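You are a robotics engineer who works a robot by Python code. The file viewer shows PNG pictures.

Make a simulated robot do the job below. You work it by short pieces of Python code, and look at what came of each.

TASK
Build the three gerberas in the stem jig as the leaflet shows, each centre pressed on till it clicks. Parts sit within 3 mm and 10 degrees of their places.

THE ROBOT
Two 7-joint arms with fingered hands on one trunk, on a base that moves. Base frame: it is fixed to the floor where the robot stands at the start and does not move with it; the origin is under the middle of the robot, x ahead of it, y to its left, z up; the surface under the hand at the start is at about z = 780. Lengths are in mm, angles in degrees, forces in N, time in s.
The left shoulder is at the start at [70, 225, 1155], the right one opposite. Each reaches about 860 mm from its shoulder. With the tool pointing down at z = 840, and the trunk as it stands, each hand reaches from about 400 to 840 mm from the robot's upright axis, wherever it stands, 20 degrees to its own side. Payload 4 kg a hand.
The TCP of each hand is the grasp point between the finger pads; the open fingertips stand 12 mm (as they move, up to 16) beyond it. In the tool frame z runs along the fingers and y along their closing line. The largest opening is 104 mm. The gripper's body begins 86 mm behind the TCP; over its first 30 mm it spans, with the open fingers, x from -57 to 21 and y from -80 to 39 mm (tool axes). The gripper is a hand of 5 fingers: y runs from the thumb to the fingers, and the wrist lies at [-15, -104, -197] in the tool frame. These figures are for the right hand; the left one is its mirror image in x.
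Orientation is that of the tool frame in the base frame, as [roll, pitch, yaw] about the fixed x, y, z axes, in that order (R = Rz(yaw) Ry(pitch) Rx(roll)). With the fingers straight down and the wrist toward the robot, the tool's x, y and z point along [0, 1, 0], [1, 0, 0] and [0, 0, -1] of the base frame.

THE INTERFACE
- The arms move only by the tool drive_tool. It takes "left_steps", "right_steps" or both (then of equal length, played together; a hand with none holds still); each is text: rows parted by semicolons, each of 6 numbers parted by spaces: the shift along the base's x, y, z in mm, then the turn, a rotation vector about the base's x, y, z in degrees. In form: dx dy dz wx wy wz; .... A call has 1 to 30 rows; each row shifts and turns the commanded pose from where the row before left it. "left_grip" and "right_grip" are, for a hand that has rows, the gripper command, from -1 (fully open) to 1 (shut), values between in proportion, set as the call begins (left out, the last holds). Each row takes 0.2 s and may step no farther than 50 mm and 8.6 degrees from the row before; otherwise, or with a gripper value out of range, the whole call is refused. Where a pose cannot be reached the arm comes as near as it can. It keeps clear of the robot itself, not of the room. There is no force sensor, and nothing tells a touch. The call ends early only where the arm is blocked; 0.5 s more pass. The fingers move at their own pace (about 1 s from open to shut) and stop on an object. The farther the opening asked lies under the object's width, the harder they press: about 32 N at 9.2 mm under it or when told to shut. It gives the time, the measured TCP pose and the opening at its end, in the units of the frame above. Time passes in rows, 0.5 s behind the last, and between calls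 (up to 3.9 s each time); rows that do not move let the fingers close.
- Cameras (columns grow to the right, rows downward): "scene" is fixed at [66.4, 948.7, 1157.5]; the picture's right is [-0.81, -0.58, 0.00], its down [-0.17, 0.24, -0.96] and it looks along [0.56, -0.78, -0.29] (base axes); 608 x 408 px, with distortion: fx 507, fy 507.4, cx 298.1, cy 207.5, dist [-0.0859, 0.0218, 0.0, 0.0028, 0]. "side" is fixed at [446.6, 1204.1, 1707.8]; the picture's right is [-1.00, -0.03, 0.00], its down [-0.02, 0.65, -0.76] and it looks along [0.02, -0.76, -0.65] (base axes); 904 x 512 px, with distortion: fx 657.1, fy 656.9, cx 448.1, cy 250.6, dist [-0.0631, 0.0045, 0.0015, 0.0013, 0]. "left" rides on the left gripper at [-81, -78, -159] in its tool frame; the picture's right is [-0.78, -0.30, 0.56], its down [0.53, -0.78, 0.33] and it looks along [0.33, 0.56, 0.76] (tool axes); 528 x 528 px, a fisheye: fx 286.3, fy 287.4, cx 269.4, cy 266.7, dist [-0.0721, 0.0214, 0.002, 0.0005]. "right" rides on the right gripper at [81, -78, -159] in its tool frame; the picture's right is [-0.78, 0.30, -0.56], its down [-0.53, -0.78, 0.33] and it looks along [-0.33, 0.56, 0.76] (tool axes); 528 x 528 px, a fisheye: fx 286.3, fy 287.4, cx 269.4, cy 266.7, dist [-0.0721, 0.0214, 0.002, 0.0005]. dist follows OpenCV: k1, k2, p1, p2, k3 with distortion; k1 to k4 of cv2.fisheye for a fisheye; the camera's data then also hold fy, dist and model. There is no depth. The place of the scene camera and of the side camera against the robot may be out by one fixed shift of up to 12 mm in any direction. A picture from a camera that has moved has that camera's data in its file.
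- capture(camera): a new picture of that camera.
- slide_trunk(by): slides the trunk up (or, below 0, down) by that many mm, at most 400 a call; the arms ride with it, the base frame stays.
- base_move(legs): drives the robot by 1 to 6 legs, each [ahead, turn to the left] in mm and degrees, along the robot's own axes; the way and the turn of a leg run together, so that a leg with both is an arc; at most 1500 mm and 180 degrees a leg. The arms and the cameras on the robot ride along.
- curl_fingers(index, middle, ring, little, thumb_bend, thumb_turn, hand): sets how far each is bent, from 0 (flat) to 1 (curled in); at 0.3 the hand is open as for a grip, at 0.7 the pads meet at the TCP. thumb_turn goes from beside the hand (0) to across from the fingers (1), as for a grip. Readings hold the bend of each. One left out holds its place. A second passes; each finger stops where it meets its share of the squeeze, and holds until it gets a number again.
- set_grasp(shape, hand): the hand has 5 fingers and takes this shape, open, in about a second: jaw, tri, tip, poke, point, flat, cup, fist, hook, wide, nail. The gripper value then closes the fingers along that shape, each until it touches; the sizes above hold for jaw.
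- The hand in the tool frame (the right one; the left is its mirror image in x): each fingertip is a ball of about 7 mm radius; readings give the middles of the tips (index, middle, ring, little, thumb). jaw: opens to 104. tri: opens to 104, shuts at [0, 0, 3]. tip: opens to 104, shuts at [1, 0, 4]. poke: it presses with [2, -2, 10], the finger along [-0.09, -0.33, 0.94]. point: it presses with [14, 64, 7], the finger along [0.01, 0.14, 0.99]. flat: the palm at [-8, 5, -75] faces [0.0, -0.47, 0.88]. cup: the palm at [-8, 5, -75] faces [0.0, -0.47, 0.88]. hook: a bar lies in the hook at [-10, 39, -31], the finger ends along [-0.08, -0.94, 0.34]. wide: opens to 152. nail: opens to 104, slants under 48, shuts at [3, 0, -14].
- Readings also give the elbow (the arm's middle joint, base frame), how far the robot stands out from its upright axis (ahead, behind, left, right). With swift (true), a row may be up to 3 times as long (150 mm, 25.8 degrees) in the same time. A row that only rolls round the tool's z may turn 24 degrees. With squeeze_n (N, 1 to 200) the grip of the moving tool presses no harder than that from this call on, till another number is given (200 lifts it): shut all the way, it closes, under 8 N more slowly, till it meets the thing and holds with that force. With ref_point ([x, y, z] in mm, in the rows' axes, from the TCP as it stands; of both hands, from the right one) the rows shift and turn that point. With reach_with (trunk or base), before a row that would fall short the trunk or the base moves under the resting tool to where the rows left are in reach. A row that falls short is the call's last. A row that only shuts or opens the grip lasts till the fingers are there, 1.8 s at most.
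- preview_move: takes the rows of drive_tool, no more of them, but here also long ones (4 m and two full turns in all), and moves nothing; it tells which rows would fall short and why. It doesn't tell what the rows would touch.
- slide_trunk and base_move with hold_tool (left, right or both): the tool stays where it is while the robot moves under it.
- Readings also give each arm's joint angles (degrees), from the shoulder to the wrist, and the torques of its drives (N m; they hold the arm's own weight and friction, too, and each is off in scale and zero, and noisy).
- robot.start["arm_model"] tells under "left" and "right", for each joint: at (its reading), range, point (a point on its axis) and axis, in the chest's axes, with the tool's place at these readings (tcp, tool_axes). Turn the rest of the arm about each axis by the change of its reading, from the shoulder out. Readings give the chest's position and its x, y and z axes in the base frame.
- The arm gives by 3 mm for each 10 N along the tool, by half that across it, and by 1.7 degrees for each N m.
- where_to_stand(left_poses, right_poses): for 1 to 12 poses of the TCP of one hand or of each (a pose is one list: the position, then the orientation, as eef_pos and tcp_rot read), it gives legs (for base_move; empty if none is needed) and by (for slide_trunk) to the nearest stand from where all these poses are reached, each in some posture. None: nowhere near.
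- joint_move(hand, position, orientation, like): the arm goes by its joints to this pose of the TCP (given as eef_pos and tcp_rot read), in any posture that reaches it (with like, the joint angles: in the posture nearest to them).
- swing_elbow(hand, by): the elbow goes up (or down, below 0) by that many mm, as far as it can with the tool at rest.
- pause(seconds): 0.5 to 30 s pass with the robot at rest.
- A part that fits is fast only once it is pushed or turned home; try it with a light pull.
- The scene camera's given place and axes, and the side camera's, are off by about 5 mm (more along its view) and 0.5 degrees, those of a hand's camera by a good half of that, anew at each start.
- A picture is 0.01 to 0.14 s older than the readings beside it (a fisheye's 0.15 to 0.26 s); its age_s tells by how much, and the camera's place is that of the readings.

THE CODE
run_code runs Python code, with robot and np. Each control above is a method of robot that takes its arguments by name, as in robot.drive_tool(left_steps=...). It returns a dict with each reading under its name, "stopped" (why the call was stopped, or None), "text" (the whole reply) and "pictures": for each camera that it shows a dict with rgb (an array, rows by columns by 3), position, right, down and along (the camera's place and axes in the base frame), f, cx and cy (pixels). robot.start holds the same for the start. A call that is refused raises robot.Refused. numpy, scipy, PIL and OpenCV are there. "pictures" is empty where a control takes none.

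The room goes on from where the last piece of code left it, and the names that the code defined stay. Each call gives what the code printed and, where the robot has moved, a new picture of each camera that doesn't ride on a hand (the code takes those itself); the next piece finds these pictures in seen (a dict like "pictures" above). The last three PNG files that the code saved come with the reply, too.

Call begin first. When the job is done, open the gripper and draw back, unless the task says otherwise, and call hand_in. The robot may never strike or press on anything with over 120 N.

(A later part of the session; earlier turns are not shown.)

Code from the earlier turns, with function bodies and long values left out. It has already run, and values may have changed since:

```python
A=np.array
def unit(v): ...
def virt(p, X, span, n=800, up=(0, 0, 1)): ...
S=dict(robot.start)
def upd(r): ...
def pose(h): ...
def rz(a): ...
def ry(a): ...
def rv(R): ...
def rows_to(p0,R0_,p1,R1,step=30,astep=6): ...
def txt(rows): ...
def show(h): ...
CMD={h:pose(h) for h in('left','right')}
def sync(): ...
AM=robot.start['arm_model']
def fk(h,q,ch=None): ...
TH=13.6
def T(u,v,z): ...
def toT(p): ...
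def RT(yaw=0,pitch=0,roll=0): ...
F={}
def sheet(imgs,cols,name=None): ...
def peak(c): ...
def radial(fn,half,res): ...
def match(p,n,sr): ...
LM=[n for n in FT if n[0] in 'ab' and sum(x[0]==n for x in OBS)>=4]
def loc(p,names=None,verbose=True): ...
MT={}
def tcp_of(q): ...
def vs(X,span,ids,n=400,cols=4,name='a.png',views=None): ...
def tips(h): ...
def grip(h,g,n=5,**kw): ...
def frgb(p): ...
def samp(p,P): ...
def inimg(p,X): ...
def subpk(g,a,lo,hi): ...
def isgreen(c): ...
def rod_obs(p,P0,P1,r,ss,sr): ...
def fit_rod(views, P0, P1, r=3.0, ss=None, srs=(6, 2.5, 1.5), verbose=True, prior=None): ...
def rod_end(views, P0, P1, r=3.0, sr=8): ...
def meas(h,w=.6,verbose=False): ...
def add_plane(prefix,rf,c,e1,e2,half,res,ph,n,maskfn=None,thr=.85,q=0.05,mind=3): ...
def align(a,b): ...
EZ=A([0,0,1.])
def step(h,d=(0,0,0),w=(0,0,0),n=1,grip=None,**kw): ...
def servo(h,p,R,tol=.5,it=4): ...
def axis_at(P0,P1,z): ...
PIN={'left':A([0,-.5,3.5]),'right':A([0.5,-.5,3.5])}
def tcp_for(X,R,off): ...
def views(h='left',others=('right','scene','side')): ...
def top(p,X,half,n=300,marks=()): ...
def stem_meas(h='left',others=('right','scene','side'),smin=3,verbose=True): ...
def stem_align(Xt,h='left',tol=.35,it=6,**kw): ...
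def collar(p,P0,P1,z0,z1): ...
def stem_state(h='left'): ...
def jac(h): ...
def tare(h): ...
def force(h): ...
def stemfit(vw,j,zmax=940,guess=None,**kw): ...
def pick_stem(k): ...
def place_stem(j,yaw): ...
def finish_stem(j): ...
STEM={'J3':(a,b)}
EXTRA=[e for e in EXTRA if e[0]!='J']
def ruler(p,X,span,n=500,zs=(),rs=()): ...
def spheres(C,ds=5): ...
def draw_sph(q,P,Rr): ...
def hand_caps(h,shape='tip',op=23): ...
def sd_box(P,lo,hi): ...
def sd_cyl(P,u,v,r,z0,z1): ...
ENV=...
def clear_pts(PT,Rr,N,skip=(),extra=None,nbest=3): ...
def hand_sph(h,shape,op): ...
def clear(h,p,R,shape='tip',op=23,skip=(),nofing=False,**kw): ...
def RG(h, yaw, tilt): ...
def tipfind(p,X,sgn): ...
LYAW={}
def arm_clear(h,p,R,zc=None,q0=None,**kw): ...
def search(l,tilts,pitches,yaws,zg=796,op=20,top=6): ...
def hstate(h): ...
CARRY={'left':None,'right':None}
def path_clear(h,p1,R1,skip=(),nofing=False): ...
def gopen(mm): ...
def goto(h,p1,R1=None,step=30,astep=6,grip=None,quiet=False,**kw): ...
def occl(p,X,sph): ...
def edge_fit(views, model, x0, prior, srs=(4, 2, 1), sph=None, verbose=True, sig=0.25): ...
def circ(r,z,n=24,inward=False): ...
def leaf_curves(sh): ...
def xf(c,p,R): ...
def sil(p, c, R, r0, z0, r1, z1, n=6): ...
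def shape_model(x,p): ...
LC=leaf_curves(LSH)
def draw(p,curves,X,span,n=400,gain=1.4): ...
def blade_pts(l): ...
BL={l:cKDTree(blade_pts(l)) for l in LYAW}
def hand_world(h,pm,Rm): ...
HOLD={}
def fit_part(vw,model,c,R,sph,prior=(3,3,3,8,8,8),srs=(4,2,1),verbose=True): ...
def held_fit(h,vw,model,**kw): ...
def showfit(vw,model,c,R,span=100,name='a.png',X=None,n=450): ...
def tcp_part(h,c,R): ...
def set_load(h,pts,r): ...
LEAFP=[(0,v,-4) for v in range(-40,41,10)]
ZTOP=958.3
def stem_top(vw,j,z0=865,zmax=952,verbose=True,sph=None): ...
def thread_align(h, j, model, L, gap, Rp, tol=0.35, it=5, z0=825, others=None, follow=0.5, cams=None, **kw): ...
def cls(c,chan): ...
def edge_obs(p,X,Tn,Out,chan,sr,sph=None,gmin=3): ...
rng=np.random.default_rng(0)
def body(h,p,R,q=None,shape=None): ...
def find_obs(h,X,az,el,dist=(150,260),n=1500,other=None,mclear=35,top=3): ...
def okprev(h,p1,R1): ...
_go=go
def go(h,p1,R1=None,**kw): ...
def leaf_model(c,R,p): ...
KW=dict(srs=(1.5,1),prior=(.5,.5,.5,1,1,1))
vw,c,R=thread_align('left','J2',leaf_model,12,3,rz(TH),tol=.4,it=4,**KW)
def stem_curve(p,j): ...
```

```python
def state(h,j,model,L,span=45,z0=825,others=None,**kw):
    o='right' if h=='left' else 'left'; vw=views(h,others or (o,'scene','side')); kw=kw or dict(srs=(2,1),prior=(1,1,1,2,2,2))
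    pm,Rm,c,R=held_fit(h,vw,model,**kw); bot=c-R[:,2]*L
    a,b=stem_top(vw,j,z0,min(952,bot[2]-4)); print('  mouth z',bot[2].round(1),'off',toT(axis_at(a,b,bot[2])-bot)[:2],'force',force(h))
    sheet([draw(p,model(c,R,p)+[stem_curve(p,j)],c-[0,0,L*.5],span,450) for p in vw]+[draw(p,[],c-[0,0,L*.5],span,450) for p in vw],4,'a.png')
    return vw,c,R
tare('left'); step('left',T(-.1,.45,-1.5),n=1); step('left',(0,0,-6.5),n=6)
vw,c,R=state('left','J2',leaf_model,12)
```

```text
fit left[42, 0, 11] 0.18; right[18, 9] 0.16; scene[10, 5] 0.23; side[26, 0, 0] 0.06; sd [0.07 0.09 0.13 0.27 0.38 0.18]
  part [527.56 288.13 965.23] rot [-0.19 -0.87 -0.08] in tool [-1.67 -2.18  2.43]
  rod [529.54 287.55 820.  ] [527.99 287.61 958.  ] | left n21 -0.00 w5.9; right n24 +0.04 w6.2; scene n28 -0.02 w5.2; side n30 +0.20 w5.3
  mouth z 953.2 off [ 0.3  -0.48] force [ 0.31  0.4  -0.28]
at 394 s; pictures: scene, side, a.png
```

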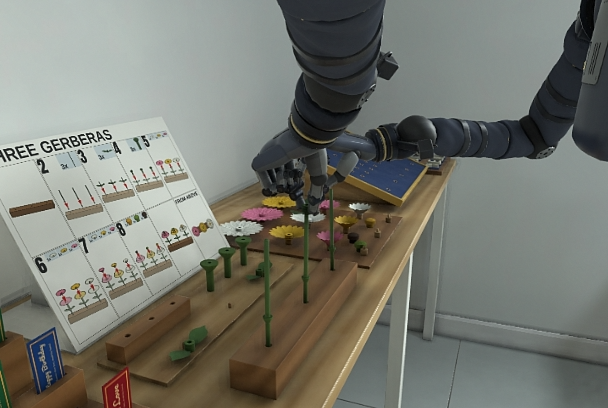

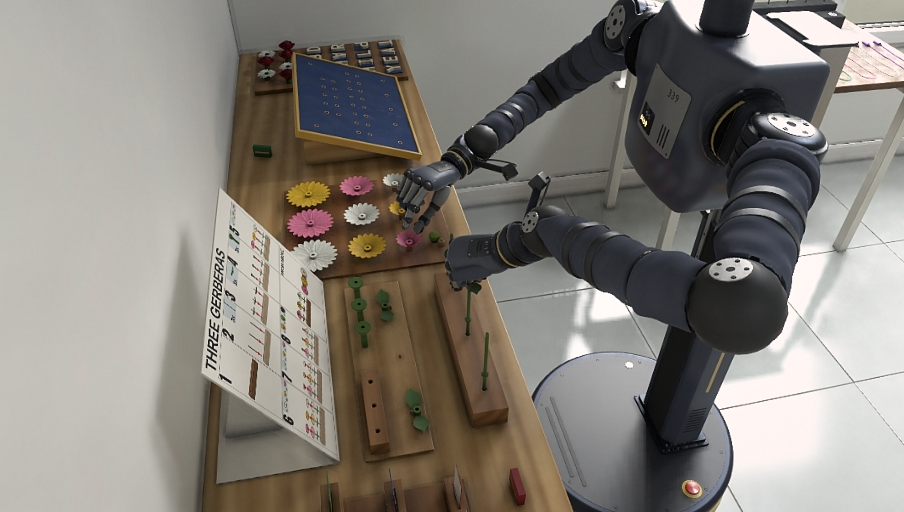

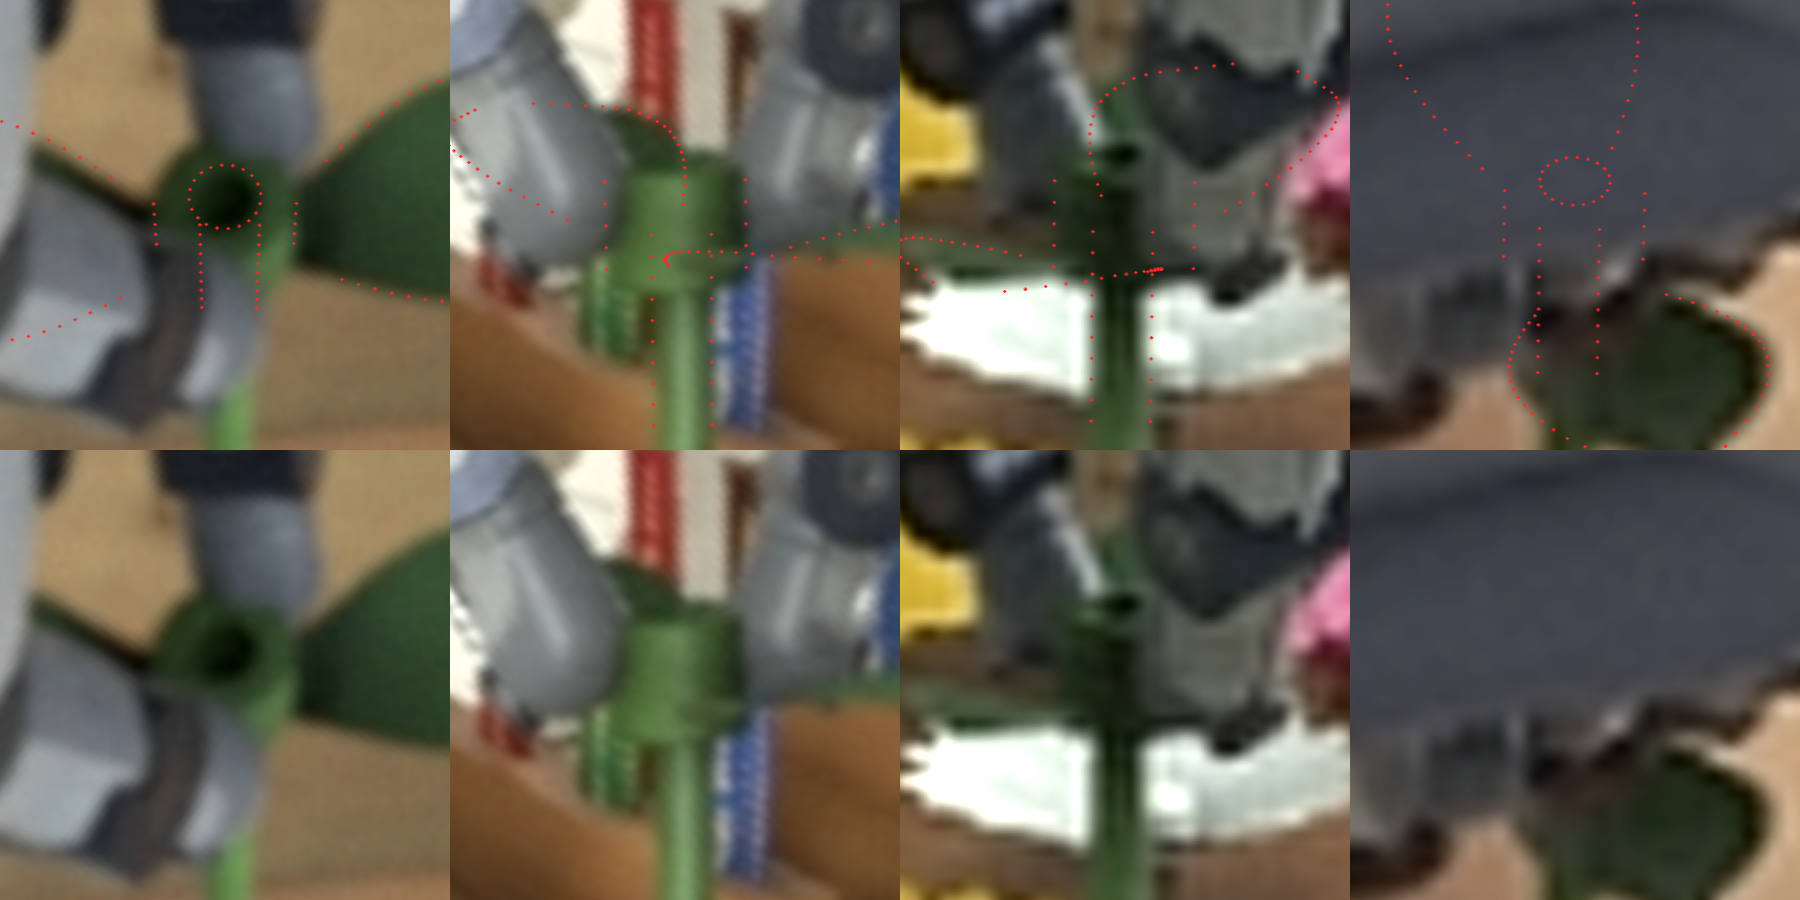

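```python
AX={'J1':T(529.1,412.7,0),'J2':T(529.4,287.6,0),'J3':T(529.4,162.5,0)}
def slide_to(h,j,c,R,L,z,model,stp=5,**kw):
    bot=c-R[:,2]*L; d=AX[j]+[0,0,z]-bot; CARRY[h]=None
    cl=path_clear(h,CMD[h][0]+d,CMD[h][1],nofing=True); print('clear',cl)
    if cl[0][0]<1.5 or cl[1][0]<5 or cl[2]<15: raise RuntimeError('clearance')
    okprev(h,CMD[h][0]+d,CMD[h][1])
    step(h,d,n=int(min(30,np.ceil(np.linalg.norm(d)/stp))))
    return state(h,j,model,L,**kw)
vw,c,R=slide_to('left','J2',c,R,12,925,leaf_model)
vw,c,R=slide_to('left','J2',c,R,12,890,leaf_model)
vw,c,R=slide_to('left','J2',c,R,12,866,leaf_model,span=70)
sheet([virt(p,c+[0,0,40],180,450) for p in vw],4,'b.png');
```

```text
clear ((5.1, 'stem2', np.str_('thb1')), (129.3, 'stem1', 'fore'), 153, np.float64(0.0))
  fit left[41, 0, 2] 0.15; right[29, 9] 0.28; scene[20, 5] 0.27; side[22, 0, 0] 0.24; sd [0.07 0.09 0.09 0.16 0.31 0.18]
  part [529.51 287.79 937.7 ] rot [-0.26 -0.79 -0.18] in tool [-1.89 -2.36  1.88]
  rod [529.75 287.4  820.  ] [530.18 287.6  958.  ] | left n7 -0.01 w6.4; right n21 +0.04 w6.0; scene n35 -0.01 w5.3; side n22 +0.25 w5.6
  mouth z 925.7 off [ 0.4  -0.19] force [ 2.67 -3.06 -3.74]
clear ((5.1, 'stem2', np.str_('thb1')), (98.4, 'stem1', 'fore'), 155, np.float64(0.0))
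  fit left[42, 0, 1] 0.16; right[36, 8] 0.24; scene[32, 5] 0.22; side[23, 0, 0] 0.14; sd [0.06 0.08 0.07 0.14 0.27 0.14]
  part [529.57 287.34 901.18] rot [-0.75 -0.79 -0.32] in tool [-1.87 -2.31  2.07]
  rod [529.66 287.3  820.  ] [530.56 287.31 958.  ] | left n3 +1.08 w6.5; right n16 +0.04 w6.2; scene n22 -0.02 w5.4; side n11 +0.36 w5.5
  mouth z 889.2 off [0.37 0.12] force [ 4.13 -4.41 -5.3 ]
clear ((5.4, 'stem2', np.str_('thb1')), (79.9, 'stem1', 'fore'), 158, np.float64(0.0))
  fit left[42, 0, 2] 0.17; right[34, 7] 0.23; scene[35, 5] 0.20; side[19, 0, 0] 0.15; sd [0.06 0.08 0.08 0.16 0.3  0.15]
  part [529.68 288.13 878.6 ] rot [-0.46 -0.65 -0.05] in tool [-1.8  -2.34  2.21]
  rod [529.62 287.44 820.  ] [532.26 289.45 958.  ] | left n1 -0.00 w5.2; right n11 +0.05 w6.1; scene n11 -0.02 w5.2; side n6 +0.34 w5.4
  mouth z 866.6 off [0.69 0.08] force [ 5.06 -4.73 -5.52]
at 400 s; pictures: scene, side, a.png, b.png
```

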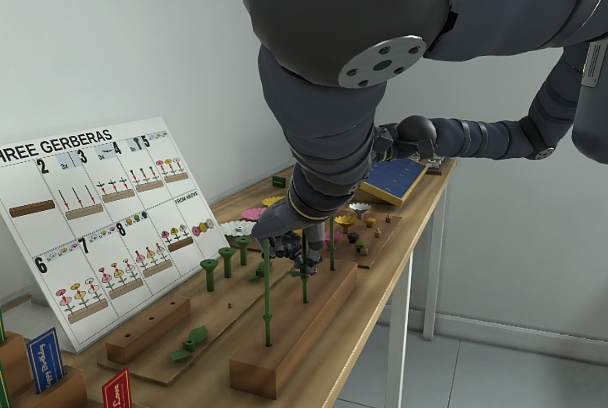

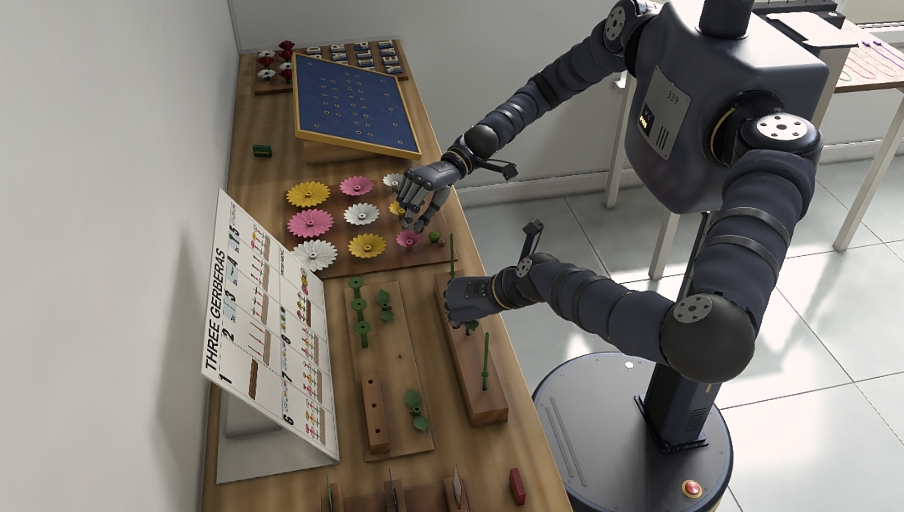

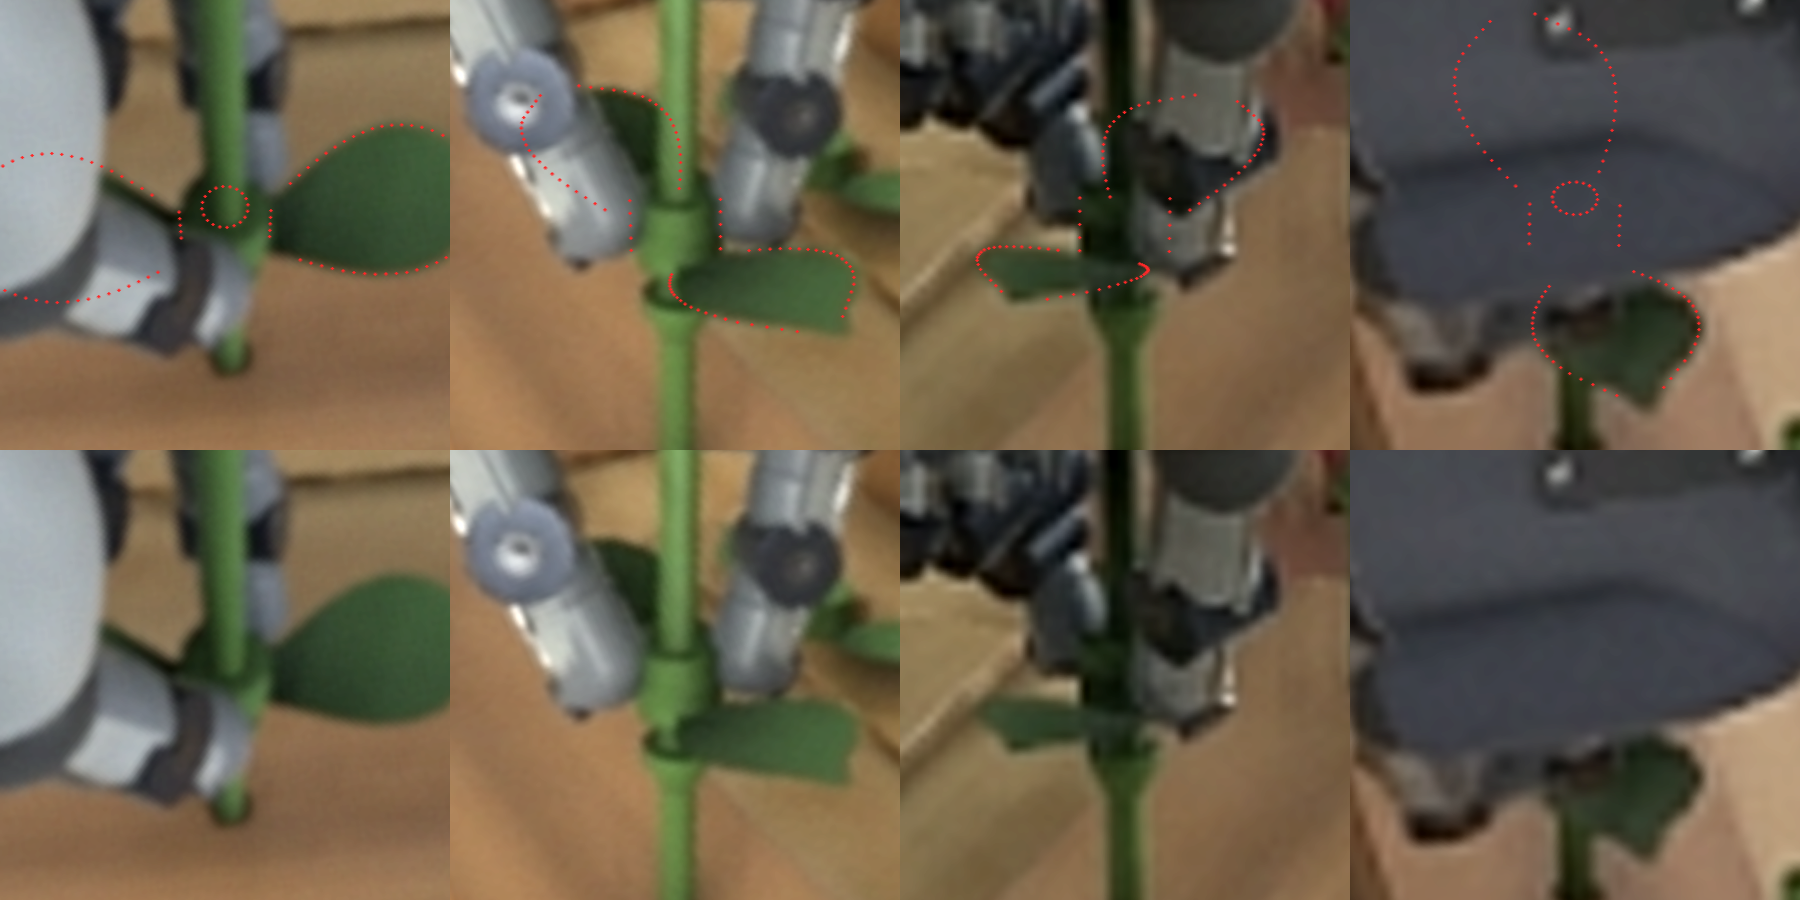

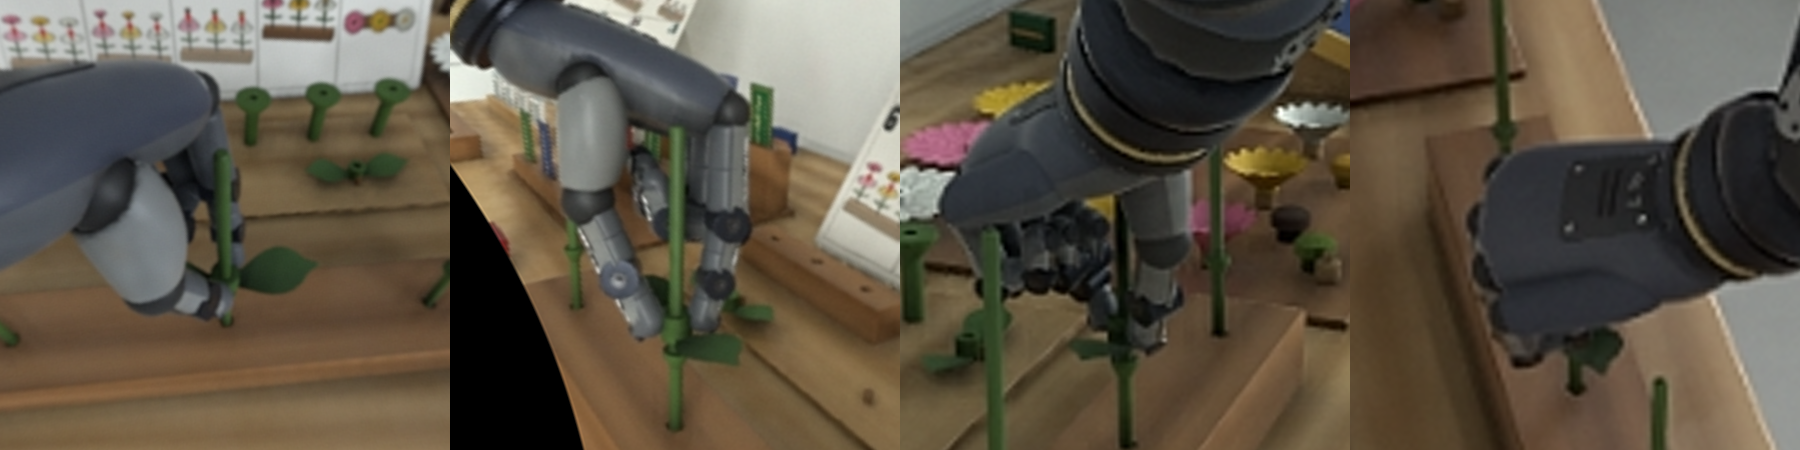

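```python
tare('left'); step('left',(0,0,-5.5),n=4)
vw,c,R=state('left','J2',leaf_model,12,span=70)
grip('left',gopen(22),n=5)
step('left',(0,0,12),n=3)
Rm=CMD['left'][1]; go('left',CMD['left'][0]+[0,0,100]+Rm[:,0]*[1,1,0]*15,margin=3,step=15)
vw=views()
def rest_fit(vw,model,c,R,**kw):
    c,R=fit_part(vw,model,c,R,hand_world(vw[0]['cam'],*tcp_of(vw[0])),**kw); print('  rest',toT(c),'rot',toT(rv(R@rz(-TH)))); return c,R
c,R=rest_fit(vw,leaf_model,c,R,srs=(3,1.5,1)); stem_top(vw,'J2',825); showfit(vw,leaf_model,c,R,110); PL={'L2':(c,R)}
```

```text
fit left[42, 0, 1] 0.19; right[39, 7, 6] 0.36; scene[34, 5] 0.13; side[22, 0, 0] 0.17; sd [0.07 0.08 0.08 0.15 0.31 0.14]
  part [528.91 288.21 872.42] rot [-0.25 -0.49  0.43] in tool [-1.84 -2.36  2.3 ]
  rod [529.71 287.7  820.  ] [529.39 286.42 958.  ] | right n9 -0.00 w6.0; scene n13 -0.02 w5.4; side n1 +0.34 w5.6
  mouth z 860.4 off [ 0.6  -0.83] force [-0.19 -0.52 -0.77]
left open 21.5 bend [0.61, 0.93, 0.95, 0.96, 0.62, 1.0] tips [[-0.9, 17.6, 4.0], [9.1, -3.7, -46.6], [24.9, -7.6, -54.7], [35.2, -8.3, -61.3], [-0.1, -19.5, 3.3]]
left [537.67 302.35 986.1 ] clear ((6.7, 'stem2', 'thb2'), (111.7, 'stem1', 'fore'), 155, np.float64(0.0)) fore now (171.7, 'stem1') q [ 102.   56. -119.  127.   47.  -35.   79.] elb [ 344.  685. 1266.] open 21.5
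  fit left[84, 2, 0] 0.26; right[65, 9, 3] 0.20; scene[66, 9] 0.11; side[83, 10, 19] 0.11; sd [0.04 0.06 0.05 0.12 0.24 0.09]
  rest [529.22 287.67 871.77] rot [-0.27  0.45  1.45]
  rod [529.54 287.42 820.  ] [528.55 287.94 958.  ] | left n27 -0.01 w6.2; right n23 +0.01 w6.0; scene n30 +0.13 w5.6; side n21 +0.05 w5.6
at 407 s; pictures: scene, side, a.png
```

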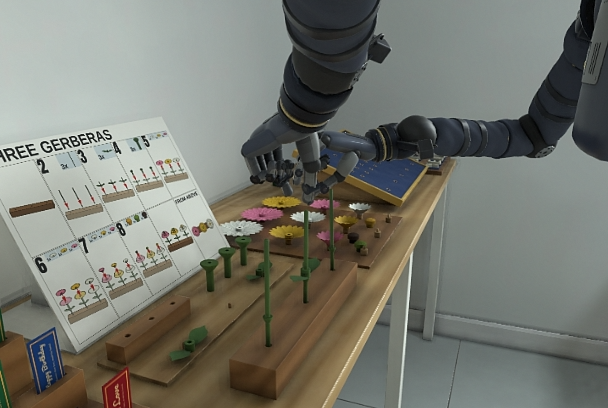

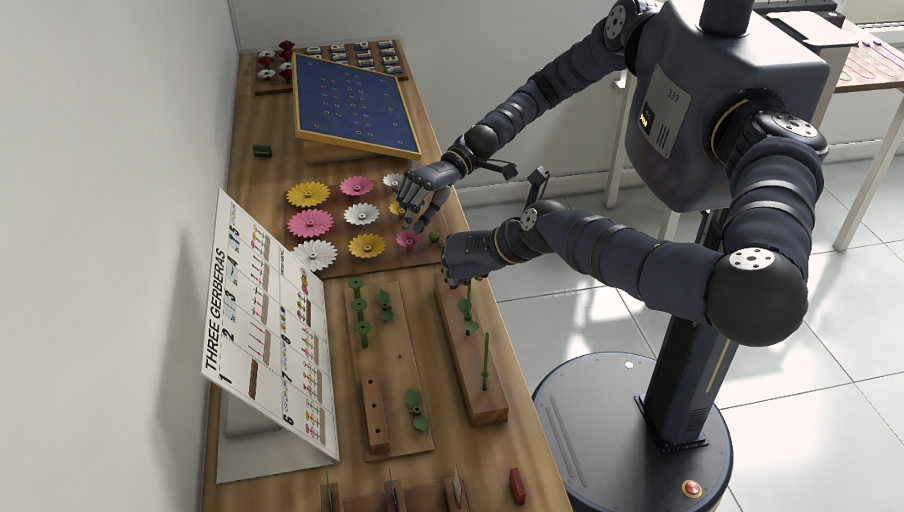

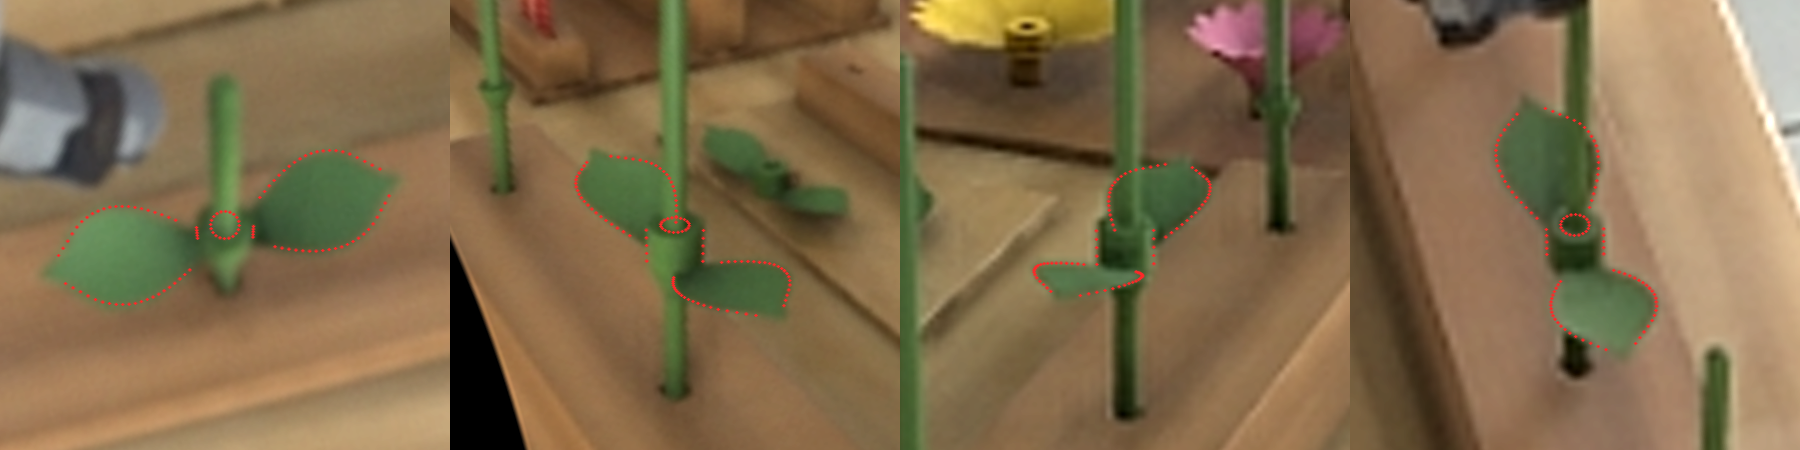

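```python
ENV['leafJ2']=('b',(516,242,860),(542,333,873))
def search(l,tilts,pitches,yaws,zg=796.3,op=19,top=6,hands=('left','right'),bw=1.5):
    res=[]
    for h in hands:
        P,Rr,N=hand_sph(h,'tip',op)
        for tilt in tilts:
          for pit in pitches:
            for yaw in yaws:
                R=RT(yaw,pit)@ry(-tilt if h=='left' else tilt); p=F[l]*[1,1,0]+[0,0,zg]-R@PIN[h]
                c=clear(h,p,R,op=op,skip=('table',),nbest=2); b=(BL[l].query(toT(p+P@R.T))[0]-Rr).min()
                c=[(x[0]+(4 if x[2][:3] in('cam','wri') else 0),)+x[1:] for x in c]
                res.append((round(float(min(min(x[0] for x in c),b+bw)),1),h,tilt,pit,yaw,c,round(float(b),1),p,R))
    res.sort(key=lambda r:-r[0]); n=0
    for r in res[:150]:
        q,e,el,fc=arm_clear(r[1],r[7],r[8],1220)
        if e<1 and fc[0]>5: print(l,r[:7],q.round(),fc[:2]); n+=1
        if n>=top: break
search('L1',(17,19),(0,),range(-60,61,3),top=6)
search('L3',(-30,-25,-20,-15,-10,0),(0,5),list(range(-51,52,3)),top=8)
search('L3',(-30,-25,-20,-15,0,10),(0,5,10),list(range(-180,-120,5))+list(range(120,180,5)),top=5)
```

```text
L1 (2.7, 'right', 17, 0, 33, [(2.7, 'pin1', 'idx2'), (9.8, 'rack', 'lit0')], 1.5) [ 65. -11. -95.  45.  66. -33.  35.] (17.6, 'stem2')
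L1 (2.7, 'right', 19, 0, 33, [(2.7, 'pin1', 'idx2'), (8.0, 'rack', 'lit0')], 1.5) [ 64. -10. -94.  44.  69. -32.  33.] (20.1, 'stem2')
L1 (2.3, 'right', 17, 0, 36, [(3.3, 'pin1', 'idx2'), (8.8, 'rack', 'lit0')], 0.8) [ 64. -11. -93.  43.  71. -33.  27.] (21.8, 'stem2')
L1 (2.3, 'right', 19, 0, 36, [(3.3, 'pin1', 'idx2'), (6.8, 'rack', 'lit0')], 0.8) [ 63. -11. -91.  42.  73. -33.  24.] (19.1, 'stem3')
L1 (2.2, 'right', 17, 0, 30, [(2.2, 'pin1', 'idx2'), (11.1, 'rack', 'lit0')], 2.2) [ 65. -10. -96.  47.  62. -33.  44.] (13.4, 'stem2')
L1 (2.2, 'right', 19, 0, 30, [(2.2, 'pin1', 'idx2'), (9.4, 'rack', 'lit0')], 2.2) [ 65. -10. -95.  46.  64. -32.  41.] (15.6, 'stem2')
L3 (2.1, 'right', -20, 5, 36, [(2.1, 'C2', 'mid0'), (2.4, 'pin3', 'thb2')], 1.2) [  75.   16. -108.   82.   37.  -54.   47.] (8.6, 'stem3')
L3 (2.1, 'right', -15, 0, 36, [(2.1, 'pin3', 'thb2'), (3.3, 'C2', 'mid0')], 0.6) [  72.   21. -105.   84.   33.  -49.   51.] (11.4, 'stem3')
L3 (2.0, 'right', -10, 0, 36, [(2.1, 'C2', 'mid0'), (2.1, 'pin3', 'thb2')], 0.5) [  72.   22. -104.   83.   38.  -44.   48.] (26.7, 'stem3')
L3 (1.9, 'right', -20, 5, 39, [(2.5, 'C2', 'rng0'), (2.9, 'pin3', 'thb2')], 0.4) [  75.   17. -108.   82.   37.  -52.   45.] (9.9, 'stem3')
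L3 (1.7, 'left', -15, 5, -36, [(1.7, 'pin3', 'thb2'), (3.4, 'C3', 'mid0')], 0.3) [  74.    7. -107.   73.   43.  -53.   48.] (21.0, 'stem3')
L3 (1.7, 'left', -10, 5, -36, [(1.7, 'pin3', 'thb2'), (2.2, 'C2', 'lit0')], 0.3) [  73.    9. -105.   72.   47.  -49.   45.] (34.7, 'stem3')
L3 (1.6, 'left', -20, 5, -36, [(1.6, 'pin3', 'thb2'), (4.3, 'C3', 'mid0')], 0.2) [  74.    5. -108.   73.   39.  -56.   49.] (8.5, 'stem3')
L3 (1.6, 'right', -15, 0, 33, [(1.6, 'pin3', 'thb2'), (2.6, 'C2', 'mid0')], 1.3) [  72.   20. -105.   84.   32.  -51.   54.] (7.8, 'stem3')
L3 (2.6, 'left', -30, 0, -150, [(2.6, 'pin3', 'idx2'), (6.8, 'C2', 'thb1')], 2.3) [  61.   -0.  -64.   27.  101.  -80. -145.] (39.1, 'stem1')
L3 (2.6, 'left', -25, 0, -150, [(2.6, 'pin3', 'idx2'), (4.7, 'C2', 'thb1')], 2.3) [  64.   -6.  -65.   17.   99.  -83. -145.] (47.4, 'stem2')
L3 (2.5, 'left', -30, 0, -145, [(3.4, 'pin3', 'idx2'), (9.7, 'C2', 'thb1')], 1.0) [  59.    4.  -64.   36.  101.  -75. -137.] (25.3, 'stem1')
L3 (2.4, 'left', -30, 5, -150, [(2.4, 'pin3', 'idx2'), (9.1, 'C2', 'thb1')], 1.8) [  60.    4.  -68.   39.  100.  -75. -139.] (32.2, 'stem1')
L3 (2.4, 'left', -25, 0, -145, [(3.4, 'pin3', 'idx2'), (7.8, 'C2', 'thb1')], 0.9) [  61.    0.  -66.   30.  100.  -79. -136.] (43.7, 'stem1')
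at 407 s; pictures: none, as the robot has not moved
```

```python
go('left',T(545,310,1050),step=20)
go('left',T(560,600,1060),RT(-45,-15))
go('right',T(600,40,1000),RT(30,-30,0),margin=20)
Rg=RG('right',31,18); PIN['right']=A([.8,-1.5,3.3]); G=F['L1']*[1,1,0]+[0,0,796]; pg=G-Rg@PIN['right']
go('right',T(630,120,1060),Rg)
r=upd(robot.swing_elbow(hand='right',by=150)); show('right')
grip('right',gopen(19.5))
go('right',pg+[0,0,230],Rg)
go('right',pg+[0,0,110],Rg)
r=upd(robot.swing_elbow(hand='right',by=60)); show('right')
print(path_clear('right',pg,Rg,skip=('table',)))
```

```text
left [ 544.03  310.79 1050.3 ] clear ((32.2, 'stem2', 'thb2'), (200.2, 'stem1', 'fore'), 168, np.float64(0.0)) fore now (230.4, 'stem1') q [ 114.   57. -120.  127.   65.  -36.   69.] elb [ 327.  693. 1306.] open 21.5
left [ 560.39  599.13 1059.2 ] clear ((81.7, 'stem1', 'thb2'), (234.6, 'stem1', 'fore'), 211, np.float64(0.0)) fore now (255.4, 'cards') q [ 114.   92. -116.  102.  126.  -48.  -49.] elb [ 152.  755. 1233.] open 21.5
right [602.73  40.1  999.9 ] clear ((74.0, 'stem3', 'thb1'), (197.9, 'stem3', 'fore'), 476, np.float64(0.0)) fore now (243.3, 'blue') q [ 32.  60. -46. 125.  27. -36.  39.] elb [ 243. -301. 1092.] open 20.6
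right [ 629.    119.75 1060.8 ] clear ((121.8, 'stem3', 'thb2'), (216.2, 'blue', 'fore'), 438, np.float64(0.0)) fore now (220.9, 'blue') q [ 65.  38. -54. 100.  74. -72.  28.] elb [ 387. -216. 1132.] open 20.6
right t 416.1 pos [582.8, 264.3, 1061.1] rot [-179.8, -18.1, 134.5] open 20.6 q [101.0, 43.5, -103.2, 100.5, 95.2, -42.7, 31.2] elb [433.4, -142.5, 1278.4]
right open 20.3 bend [0.62, 0.93, 0.95, 0.96, 0.63, 1.0] tips [[0.1, 16.9, 3.3], [-9.3, -3.2, -46.4], [-25.5, -6.8, -53.9], [-36.0, -8.4, -61.4], [0.0, -18.7, 2.2]]
right [ 645.92  413.82 1028.7 ] clear ((112.3, 'stem1', 'thb2'), (218.7, 'stem2', 'fore'), 167, np.float64(0.0)) fore now (218.8, 'stem2') q [  94.   -4. -100.   67.   82.  -43.   52.] elb [ 465.   15. 1251.] open 20.3
right [645.83 413.02 907.9 ] clear ((80.6, 'stem1', 'thb0'), (105.3, 'stem2', 'fore'), 150, np.float64(0.0)) fore now (103.5, 'stem2') q [ 74.  -5. -93.  60.  64. -41.  48.] elb [ 455.   24. 1145.] open 20.3
right t 422.3 pos [530.4, 553.6, 908.2] rot [-179.9, -18.0, 134.8] open 20.3 q [85.0, -7.8, -112.4, 59.7, 79.7, -30.3, 53.5] elb [442.0, 140.5, 1200.9]
((3.2, 'pin1', 'idx2'), (18.2, 'stem2', 'fore'), 156, np.float64(0.0))
at 422 s; pictures: scene, side
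```

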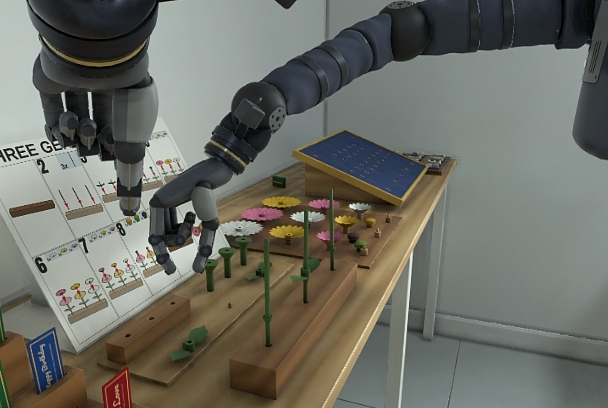

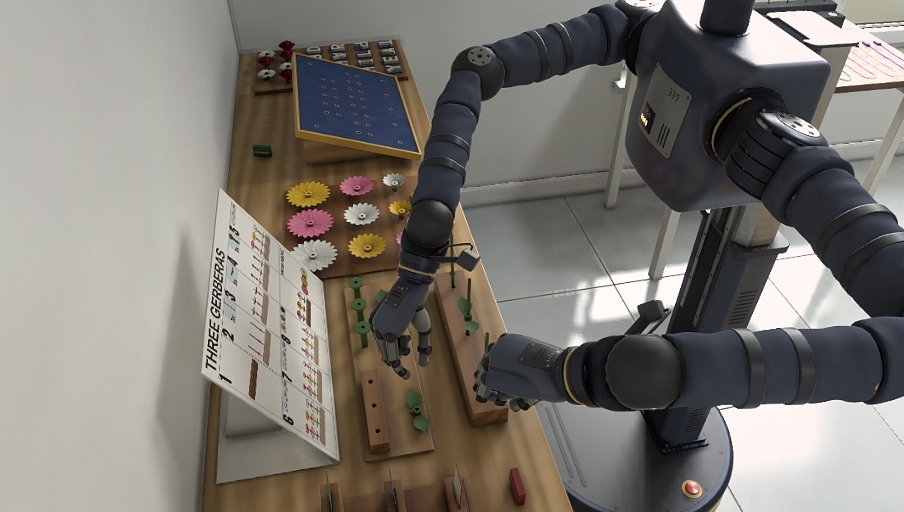

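```python
def other(h): return 'right' if h=='left' else 'left'
def VW(h): return views(h,(other(h),'scene','side'))
def descend(h,pg,Rg,hs=(25,9),skip=('table',),margin=1):
    for z in hs:
        go(h,pg+[0,0,z],Rg,skip=skip,margin=margin,step=12); q,pm,Rm=servo(h,pg+[0,0,z],Rg,tol=.7,it=2)
    tare(h); step(h,(pg-pm)*[.5,.5,1],n=3); q,pm,Rm=meas(h); print('at grasp, off',toT(pm-pg),'force',force(h))
descend('right',pg,Rg)
v0=VW('right'); _=sheet([virt(p,G,70,450) for p in v0],4,'a.png')
```

```text
right [645.27 413.26 822.4 ] clear ((20.8, 'pin1', 'idx2'), (35.4, 'stem2', 'fore'), 156, np.float64(0.0)) fore now (33.4, 'stem2') q [  69.  -10. -102.   48.   68.  -31.   44.] elb [ 439.   50. 1115.] open 20.3
  servo [0.13 0.28 0.19] [ 0.15 -0.24  0.3 ] 8
  servo [-0.47  0.52  0.01] [ 0.17 -0.23 -0.16] 8
right [646.68 412.71 808.5 ] clear ((7.2, 'pin1', 'idx2'), (22.0, 'stem2', 'fore'), 171, np.float64(0.0)) fore now (25.2, 'stem2') q [ 65. -11. -97.  44.  67. -32.  38.] elb [ 430.   54. 1096.] open 20.3
  servo [-1.03  0.34 -1.36] [ 0.2  -0.25 -0.13] 8
  servo [ 0.21 -0.2   0.54] [-0.11  0.2  -0.13] 8
at grasp, off [-0.41  0.57 -0.34] force [ 0.59  0.76 -0.79]
at 431 s; pictures: scene, side, a.png
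```

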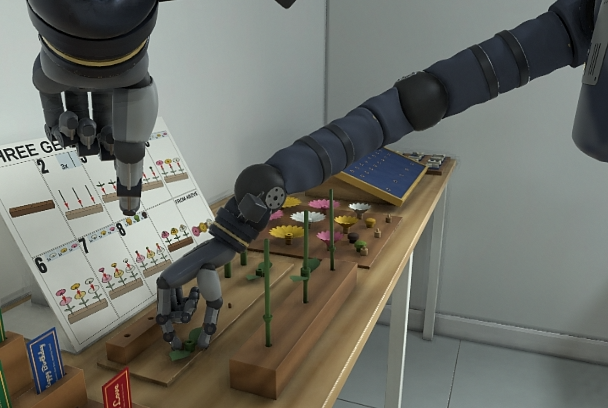

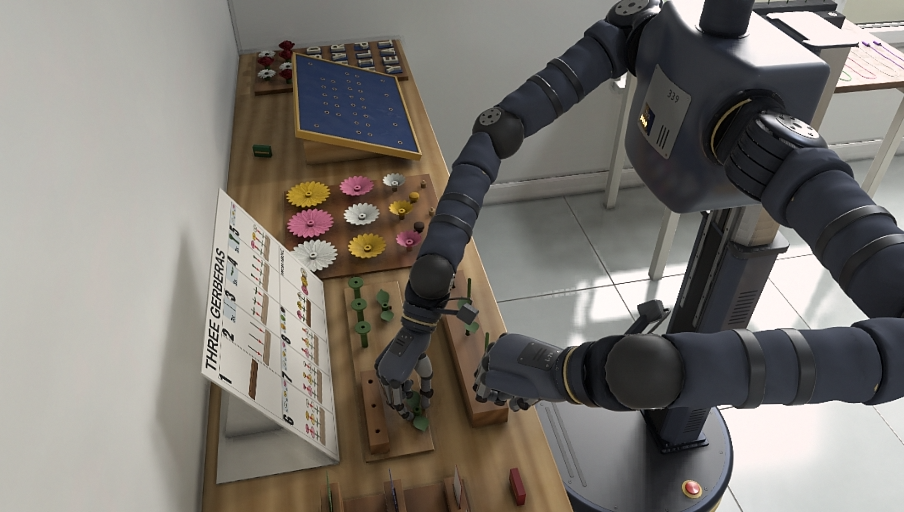

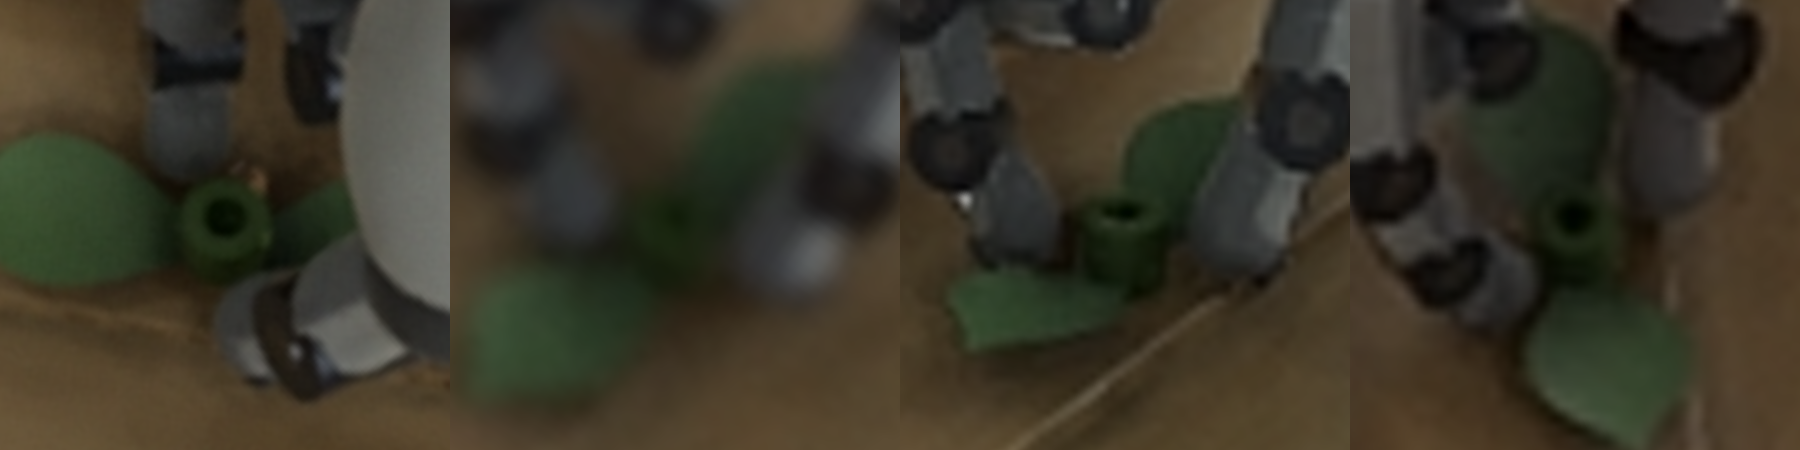

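```python
EXTRA.remove('L1')
pm,Rm=tcp_of(v0[0]); HOLD['right']=(Rm.T@(F['L1']-pm),Rm.T@rz(TH+LYAW['L1']))
grip('right',1,n=6,squeeze_n=5)
step('right',(0,0,30),n=6)
vw=VW('right'); S['right_opening']=9
pm,Rm,c,R=held_fit('right',vw,leaf_model,srs=(4,3,1.5,1)); showfit(vw,leaf_model,c,R); print(tips('right')[[0,4]],[v.get('n') for v in vw])
```

```text
right open 9.4 bend [0.69, 0.98, 0.99, 1.0, 0.63, 1.0] tips [[1.7, 7.4, 4.2], [-8.8, -2.6, -54.3], [-24.8, -6.1, -61.5], [-36.0, -6.4, -68.3], [-0.1, -15.4, 2.5]]
  fit right[42, 0, 11] 0.14; left[59, 5, 16] 0.24; scene[54, 7] 0.17; side[54, 6, 20] 0.18; sd [0.07 0.06 0.11 0.26 0.29 0.14]
  part [639.53 413.25 827.82] rot [-0.87  1.5  10.47] in tool [ 1.53 -4.92  1.42]
[[  0.5   8.5   4.2]
 [ -0.1 -15.4   2.5]] [7, 19, None, None]
at 436 s; pictures: scene, side, a.png
```

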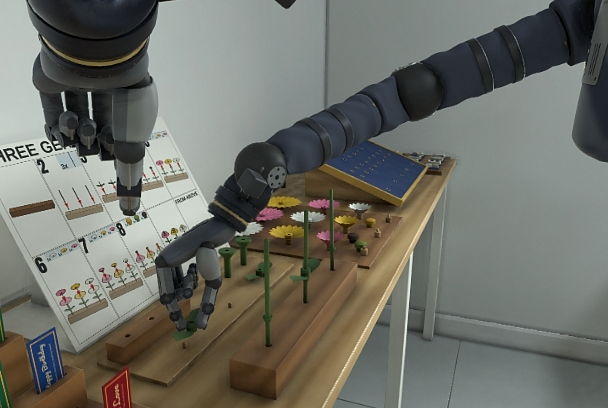

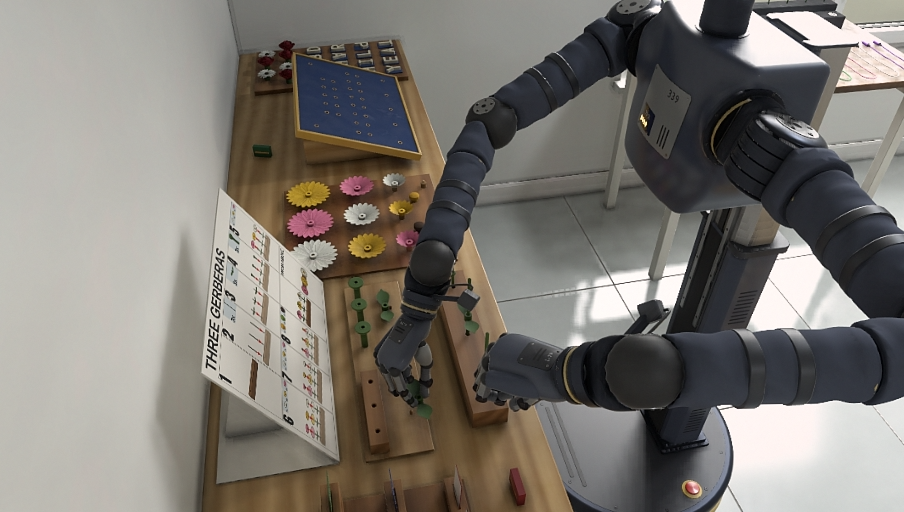

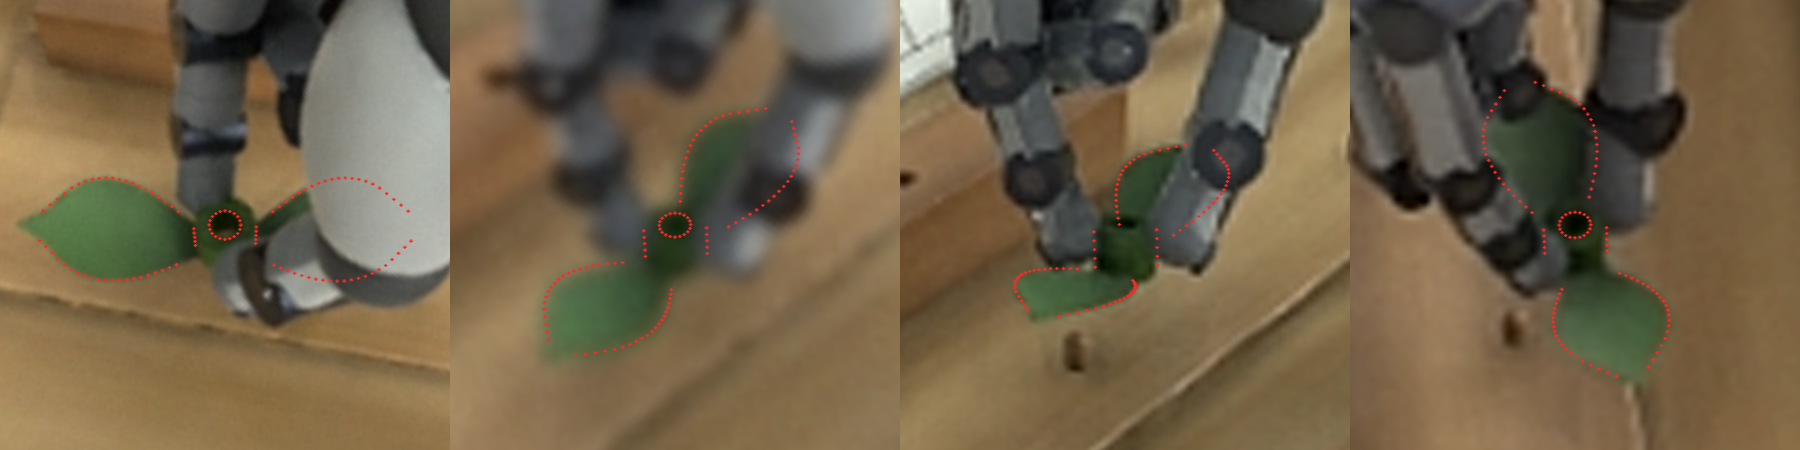

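```python
def thread_align(h,j,model,L,Rp,gaps=(8,5,3,2),z0=825,follow=.5,zmax=952,**kw):
    kw=kw or KW; k=0; gi=0
    for i in range(len(gaps)+4):
        vw=VW(h); pm,Rm,c,R=held_fit(h,vw,model,**kw); bot=c-R[:,2]*L
        a,b=stem_top(vw,j,z0,min(zmax,bot[2]-4)); top_=axis_at(a,b,ZTOP)
        ax=unit(unit(b-a)*follow+EZ*(1-follow)); Rt=align(EZ,ax)@Rp if Rp is not None else align(R[:,2],ax)@R
        W=Rt@R.T; w=rv(W); e=top_-bot; print('  MOUTH err',toT(e),'turn',toT(w))
        if np.linalg.norm(e[:2])>12 or np.linalg.norm(w)>14: raise RuntimeError('big')
        big=np.linalg.norm(e[:2])>1.6 or np.linalg.norm(w)>1.5
        if big: k=0; g=1
        else: k+=1; g=1/k; W=np.eye(3); w=w*0
        if not big and gi==len(gaps) and k>=2: return vw,c,R,e*[g,g,1]
        d=e*[g,g,1]+[0,0,gaps[min(gi,len(gaps)-1)]]; gi=min(gi+(0 if big and gi>0 else 1),len(gaps))
        step(h,bot+d+W@(pm-bot)-pm,w,n=3)
    raise RuntimeError('no convergence')
def show_al(vw,model,c,R,j,L,span=45,name='a.png'):
    X=c-R[:,2]*L; sheet([draw(p,model(c,R,p)+[stem_curve(p,j)],X,span,450) for p in vw]+[draw(p,[],X,span,450) for p in vw],4,name)
set_load('right',LEAFP,9)
go('right',pose('right')[0]+[0,0,190],skip=('table','pin1'),margin=3,step=20)
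go('right',*tcp_part('right',STEM['J3'][1]+[0,0,12+45],rz(TH)),step=20)
OB=find_obs('left',STEM['J3'][1],(115,150),(5,25),dist=(180,300),n=4000,other=body('right',*tcp_part('right',AX['J3']+[0,0,900],rz(TH))))
```

```text
right [ 643.46  415.14 1018.1 ] clear ((44.2, 'rack', 'idx2'), (64.4, 'stem2', 'fore'), 152, np.float64(0.0)) fore now (190.8, 'stem3') q [ 83.  -3. -86.  67.  69. -53.  49.] elb [ 465.   13. 1196.] open 9.7
right [ 538.32  165.56 1016.3 ] clear ((43.1, 'stem3', 'load'), (192.4, 'stem3', 'fore'), 191, np.float64(0.0)) fore now (225.2, 'stem3') q [ 82.  45. -88. 124.  54. -57.  73.] elb [ 381. -245. 1199.] open 9.7
[581. 221. 998.] [-43. -50.   4.] [ 36.  48. 144.  24. 188.  26.] [  70.   49. -107.  123.  135.   44.  -69.]
[599. 214. 994.] [-44. -54.  -9.] [ 36.  48. 129.  23. 186.  28.] [ 63.  50. -97. 112. 106.  25. -35.]
[ 592.  203. 1014.] [-54. -57.   2.] [ 50.  39. 133.  23. 186.  30.] [ 64.  49. -97. 114. 104.  28. -40.]
at 441 s; pictures: scene, side
```

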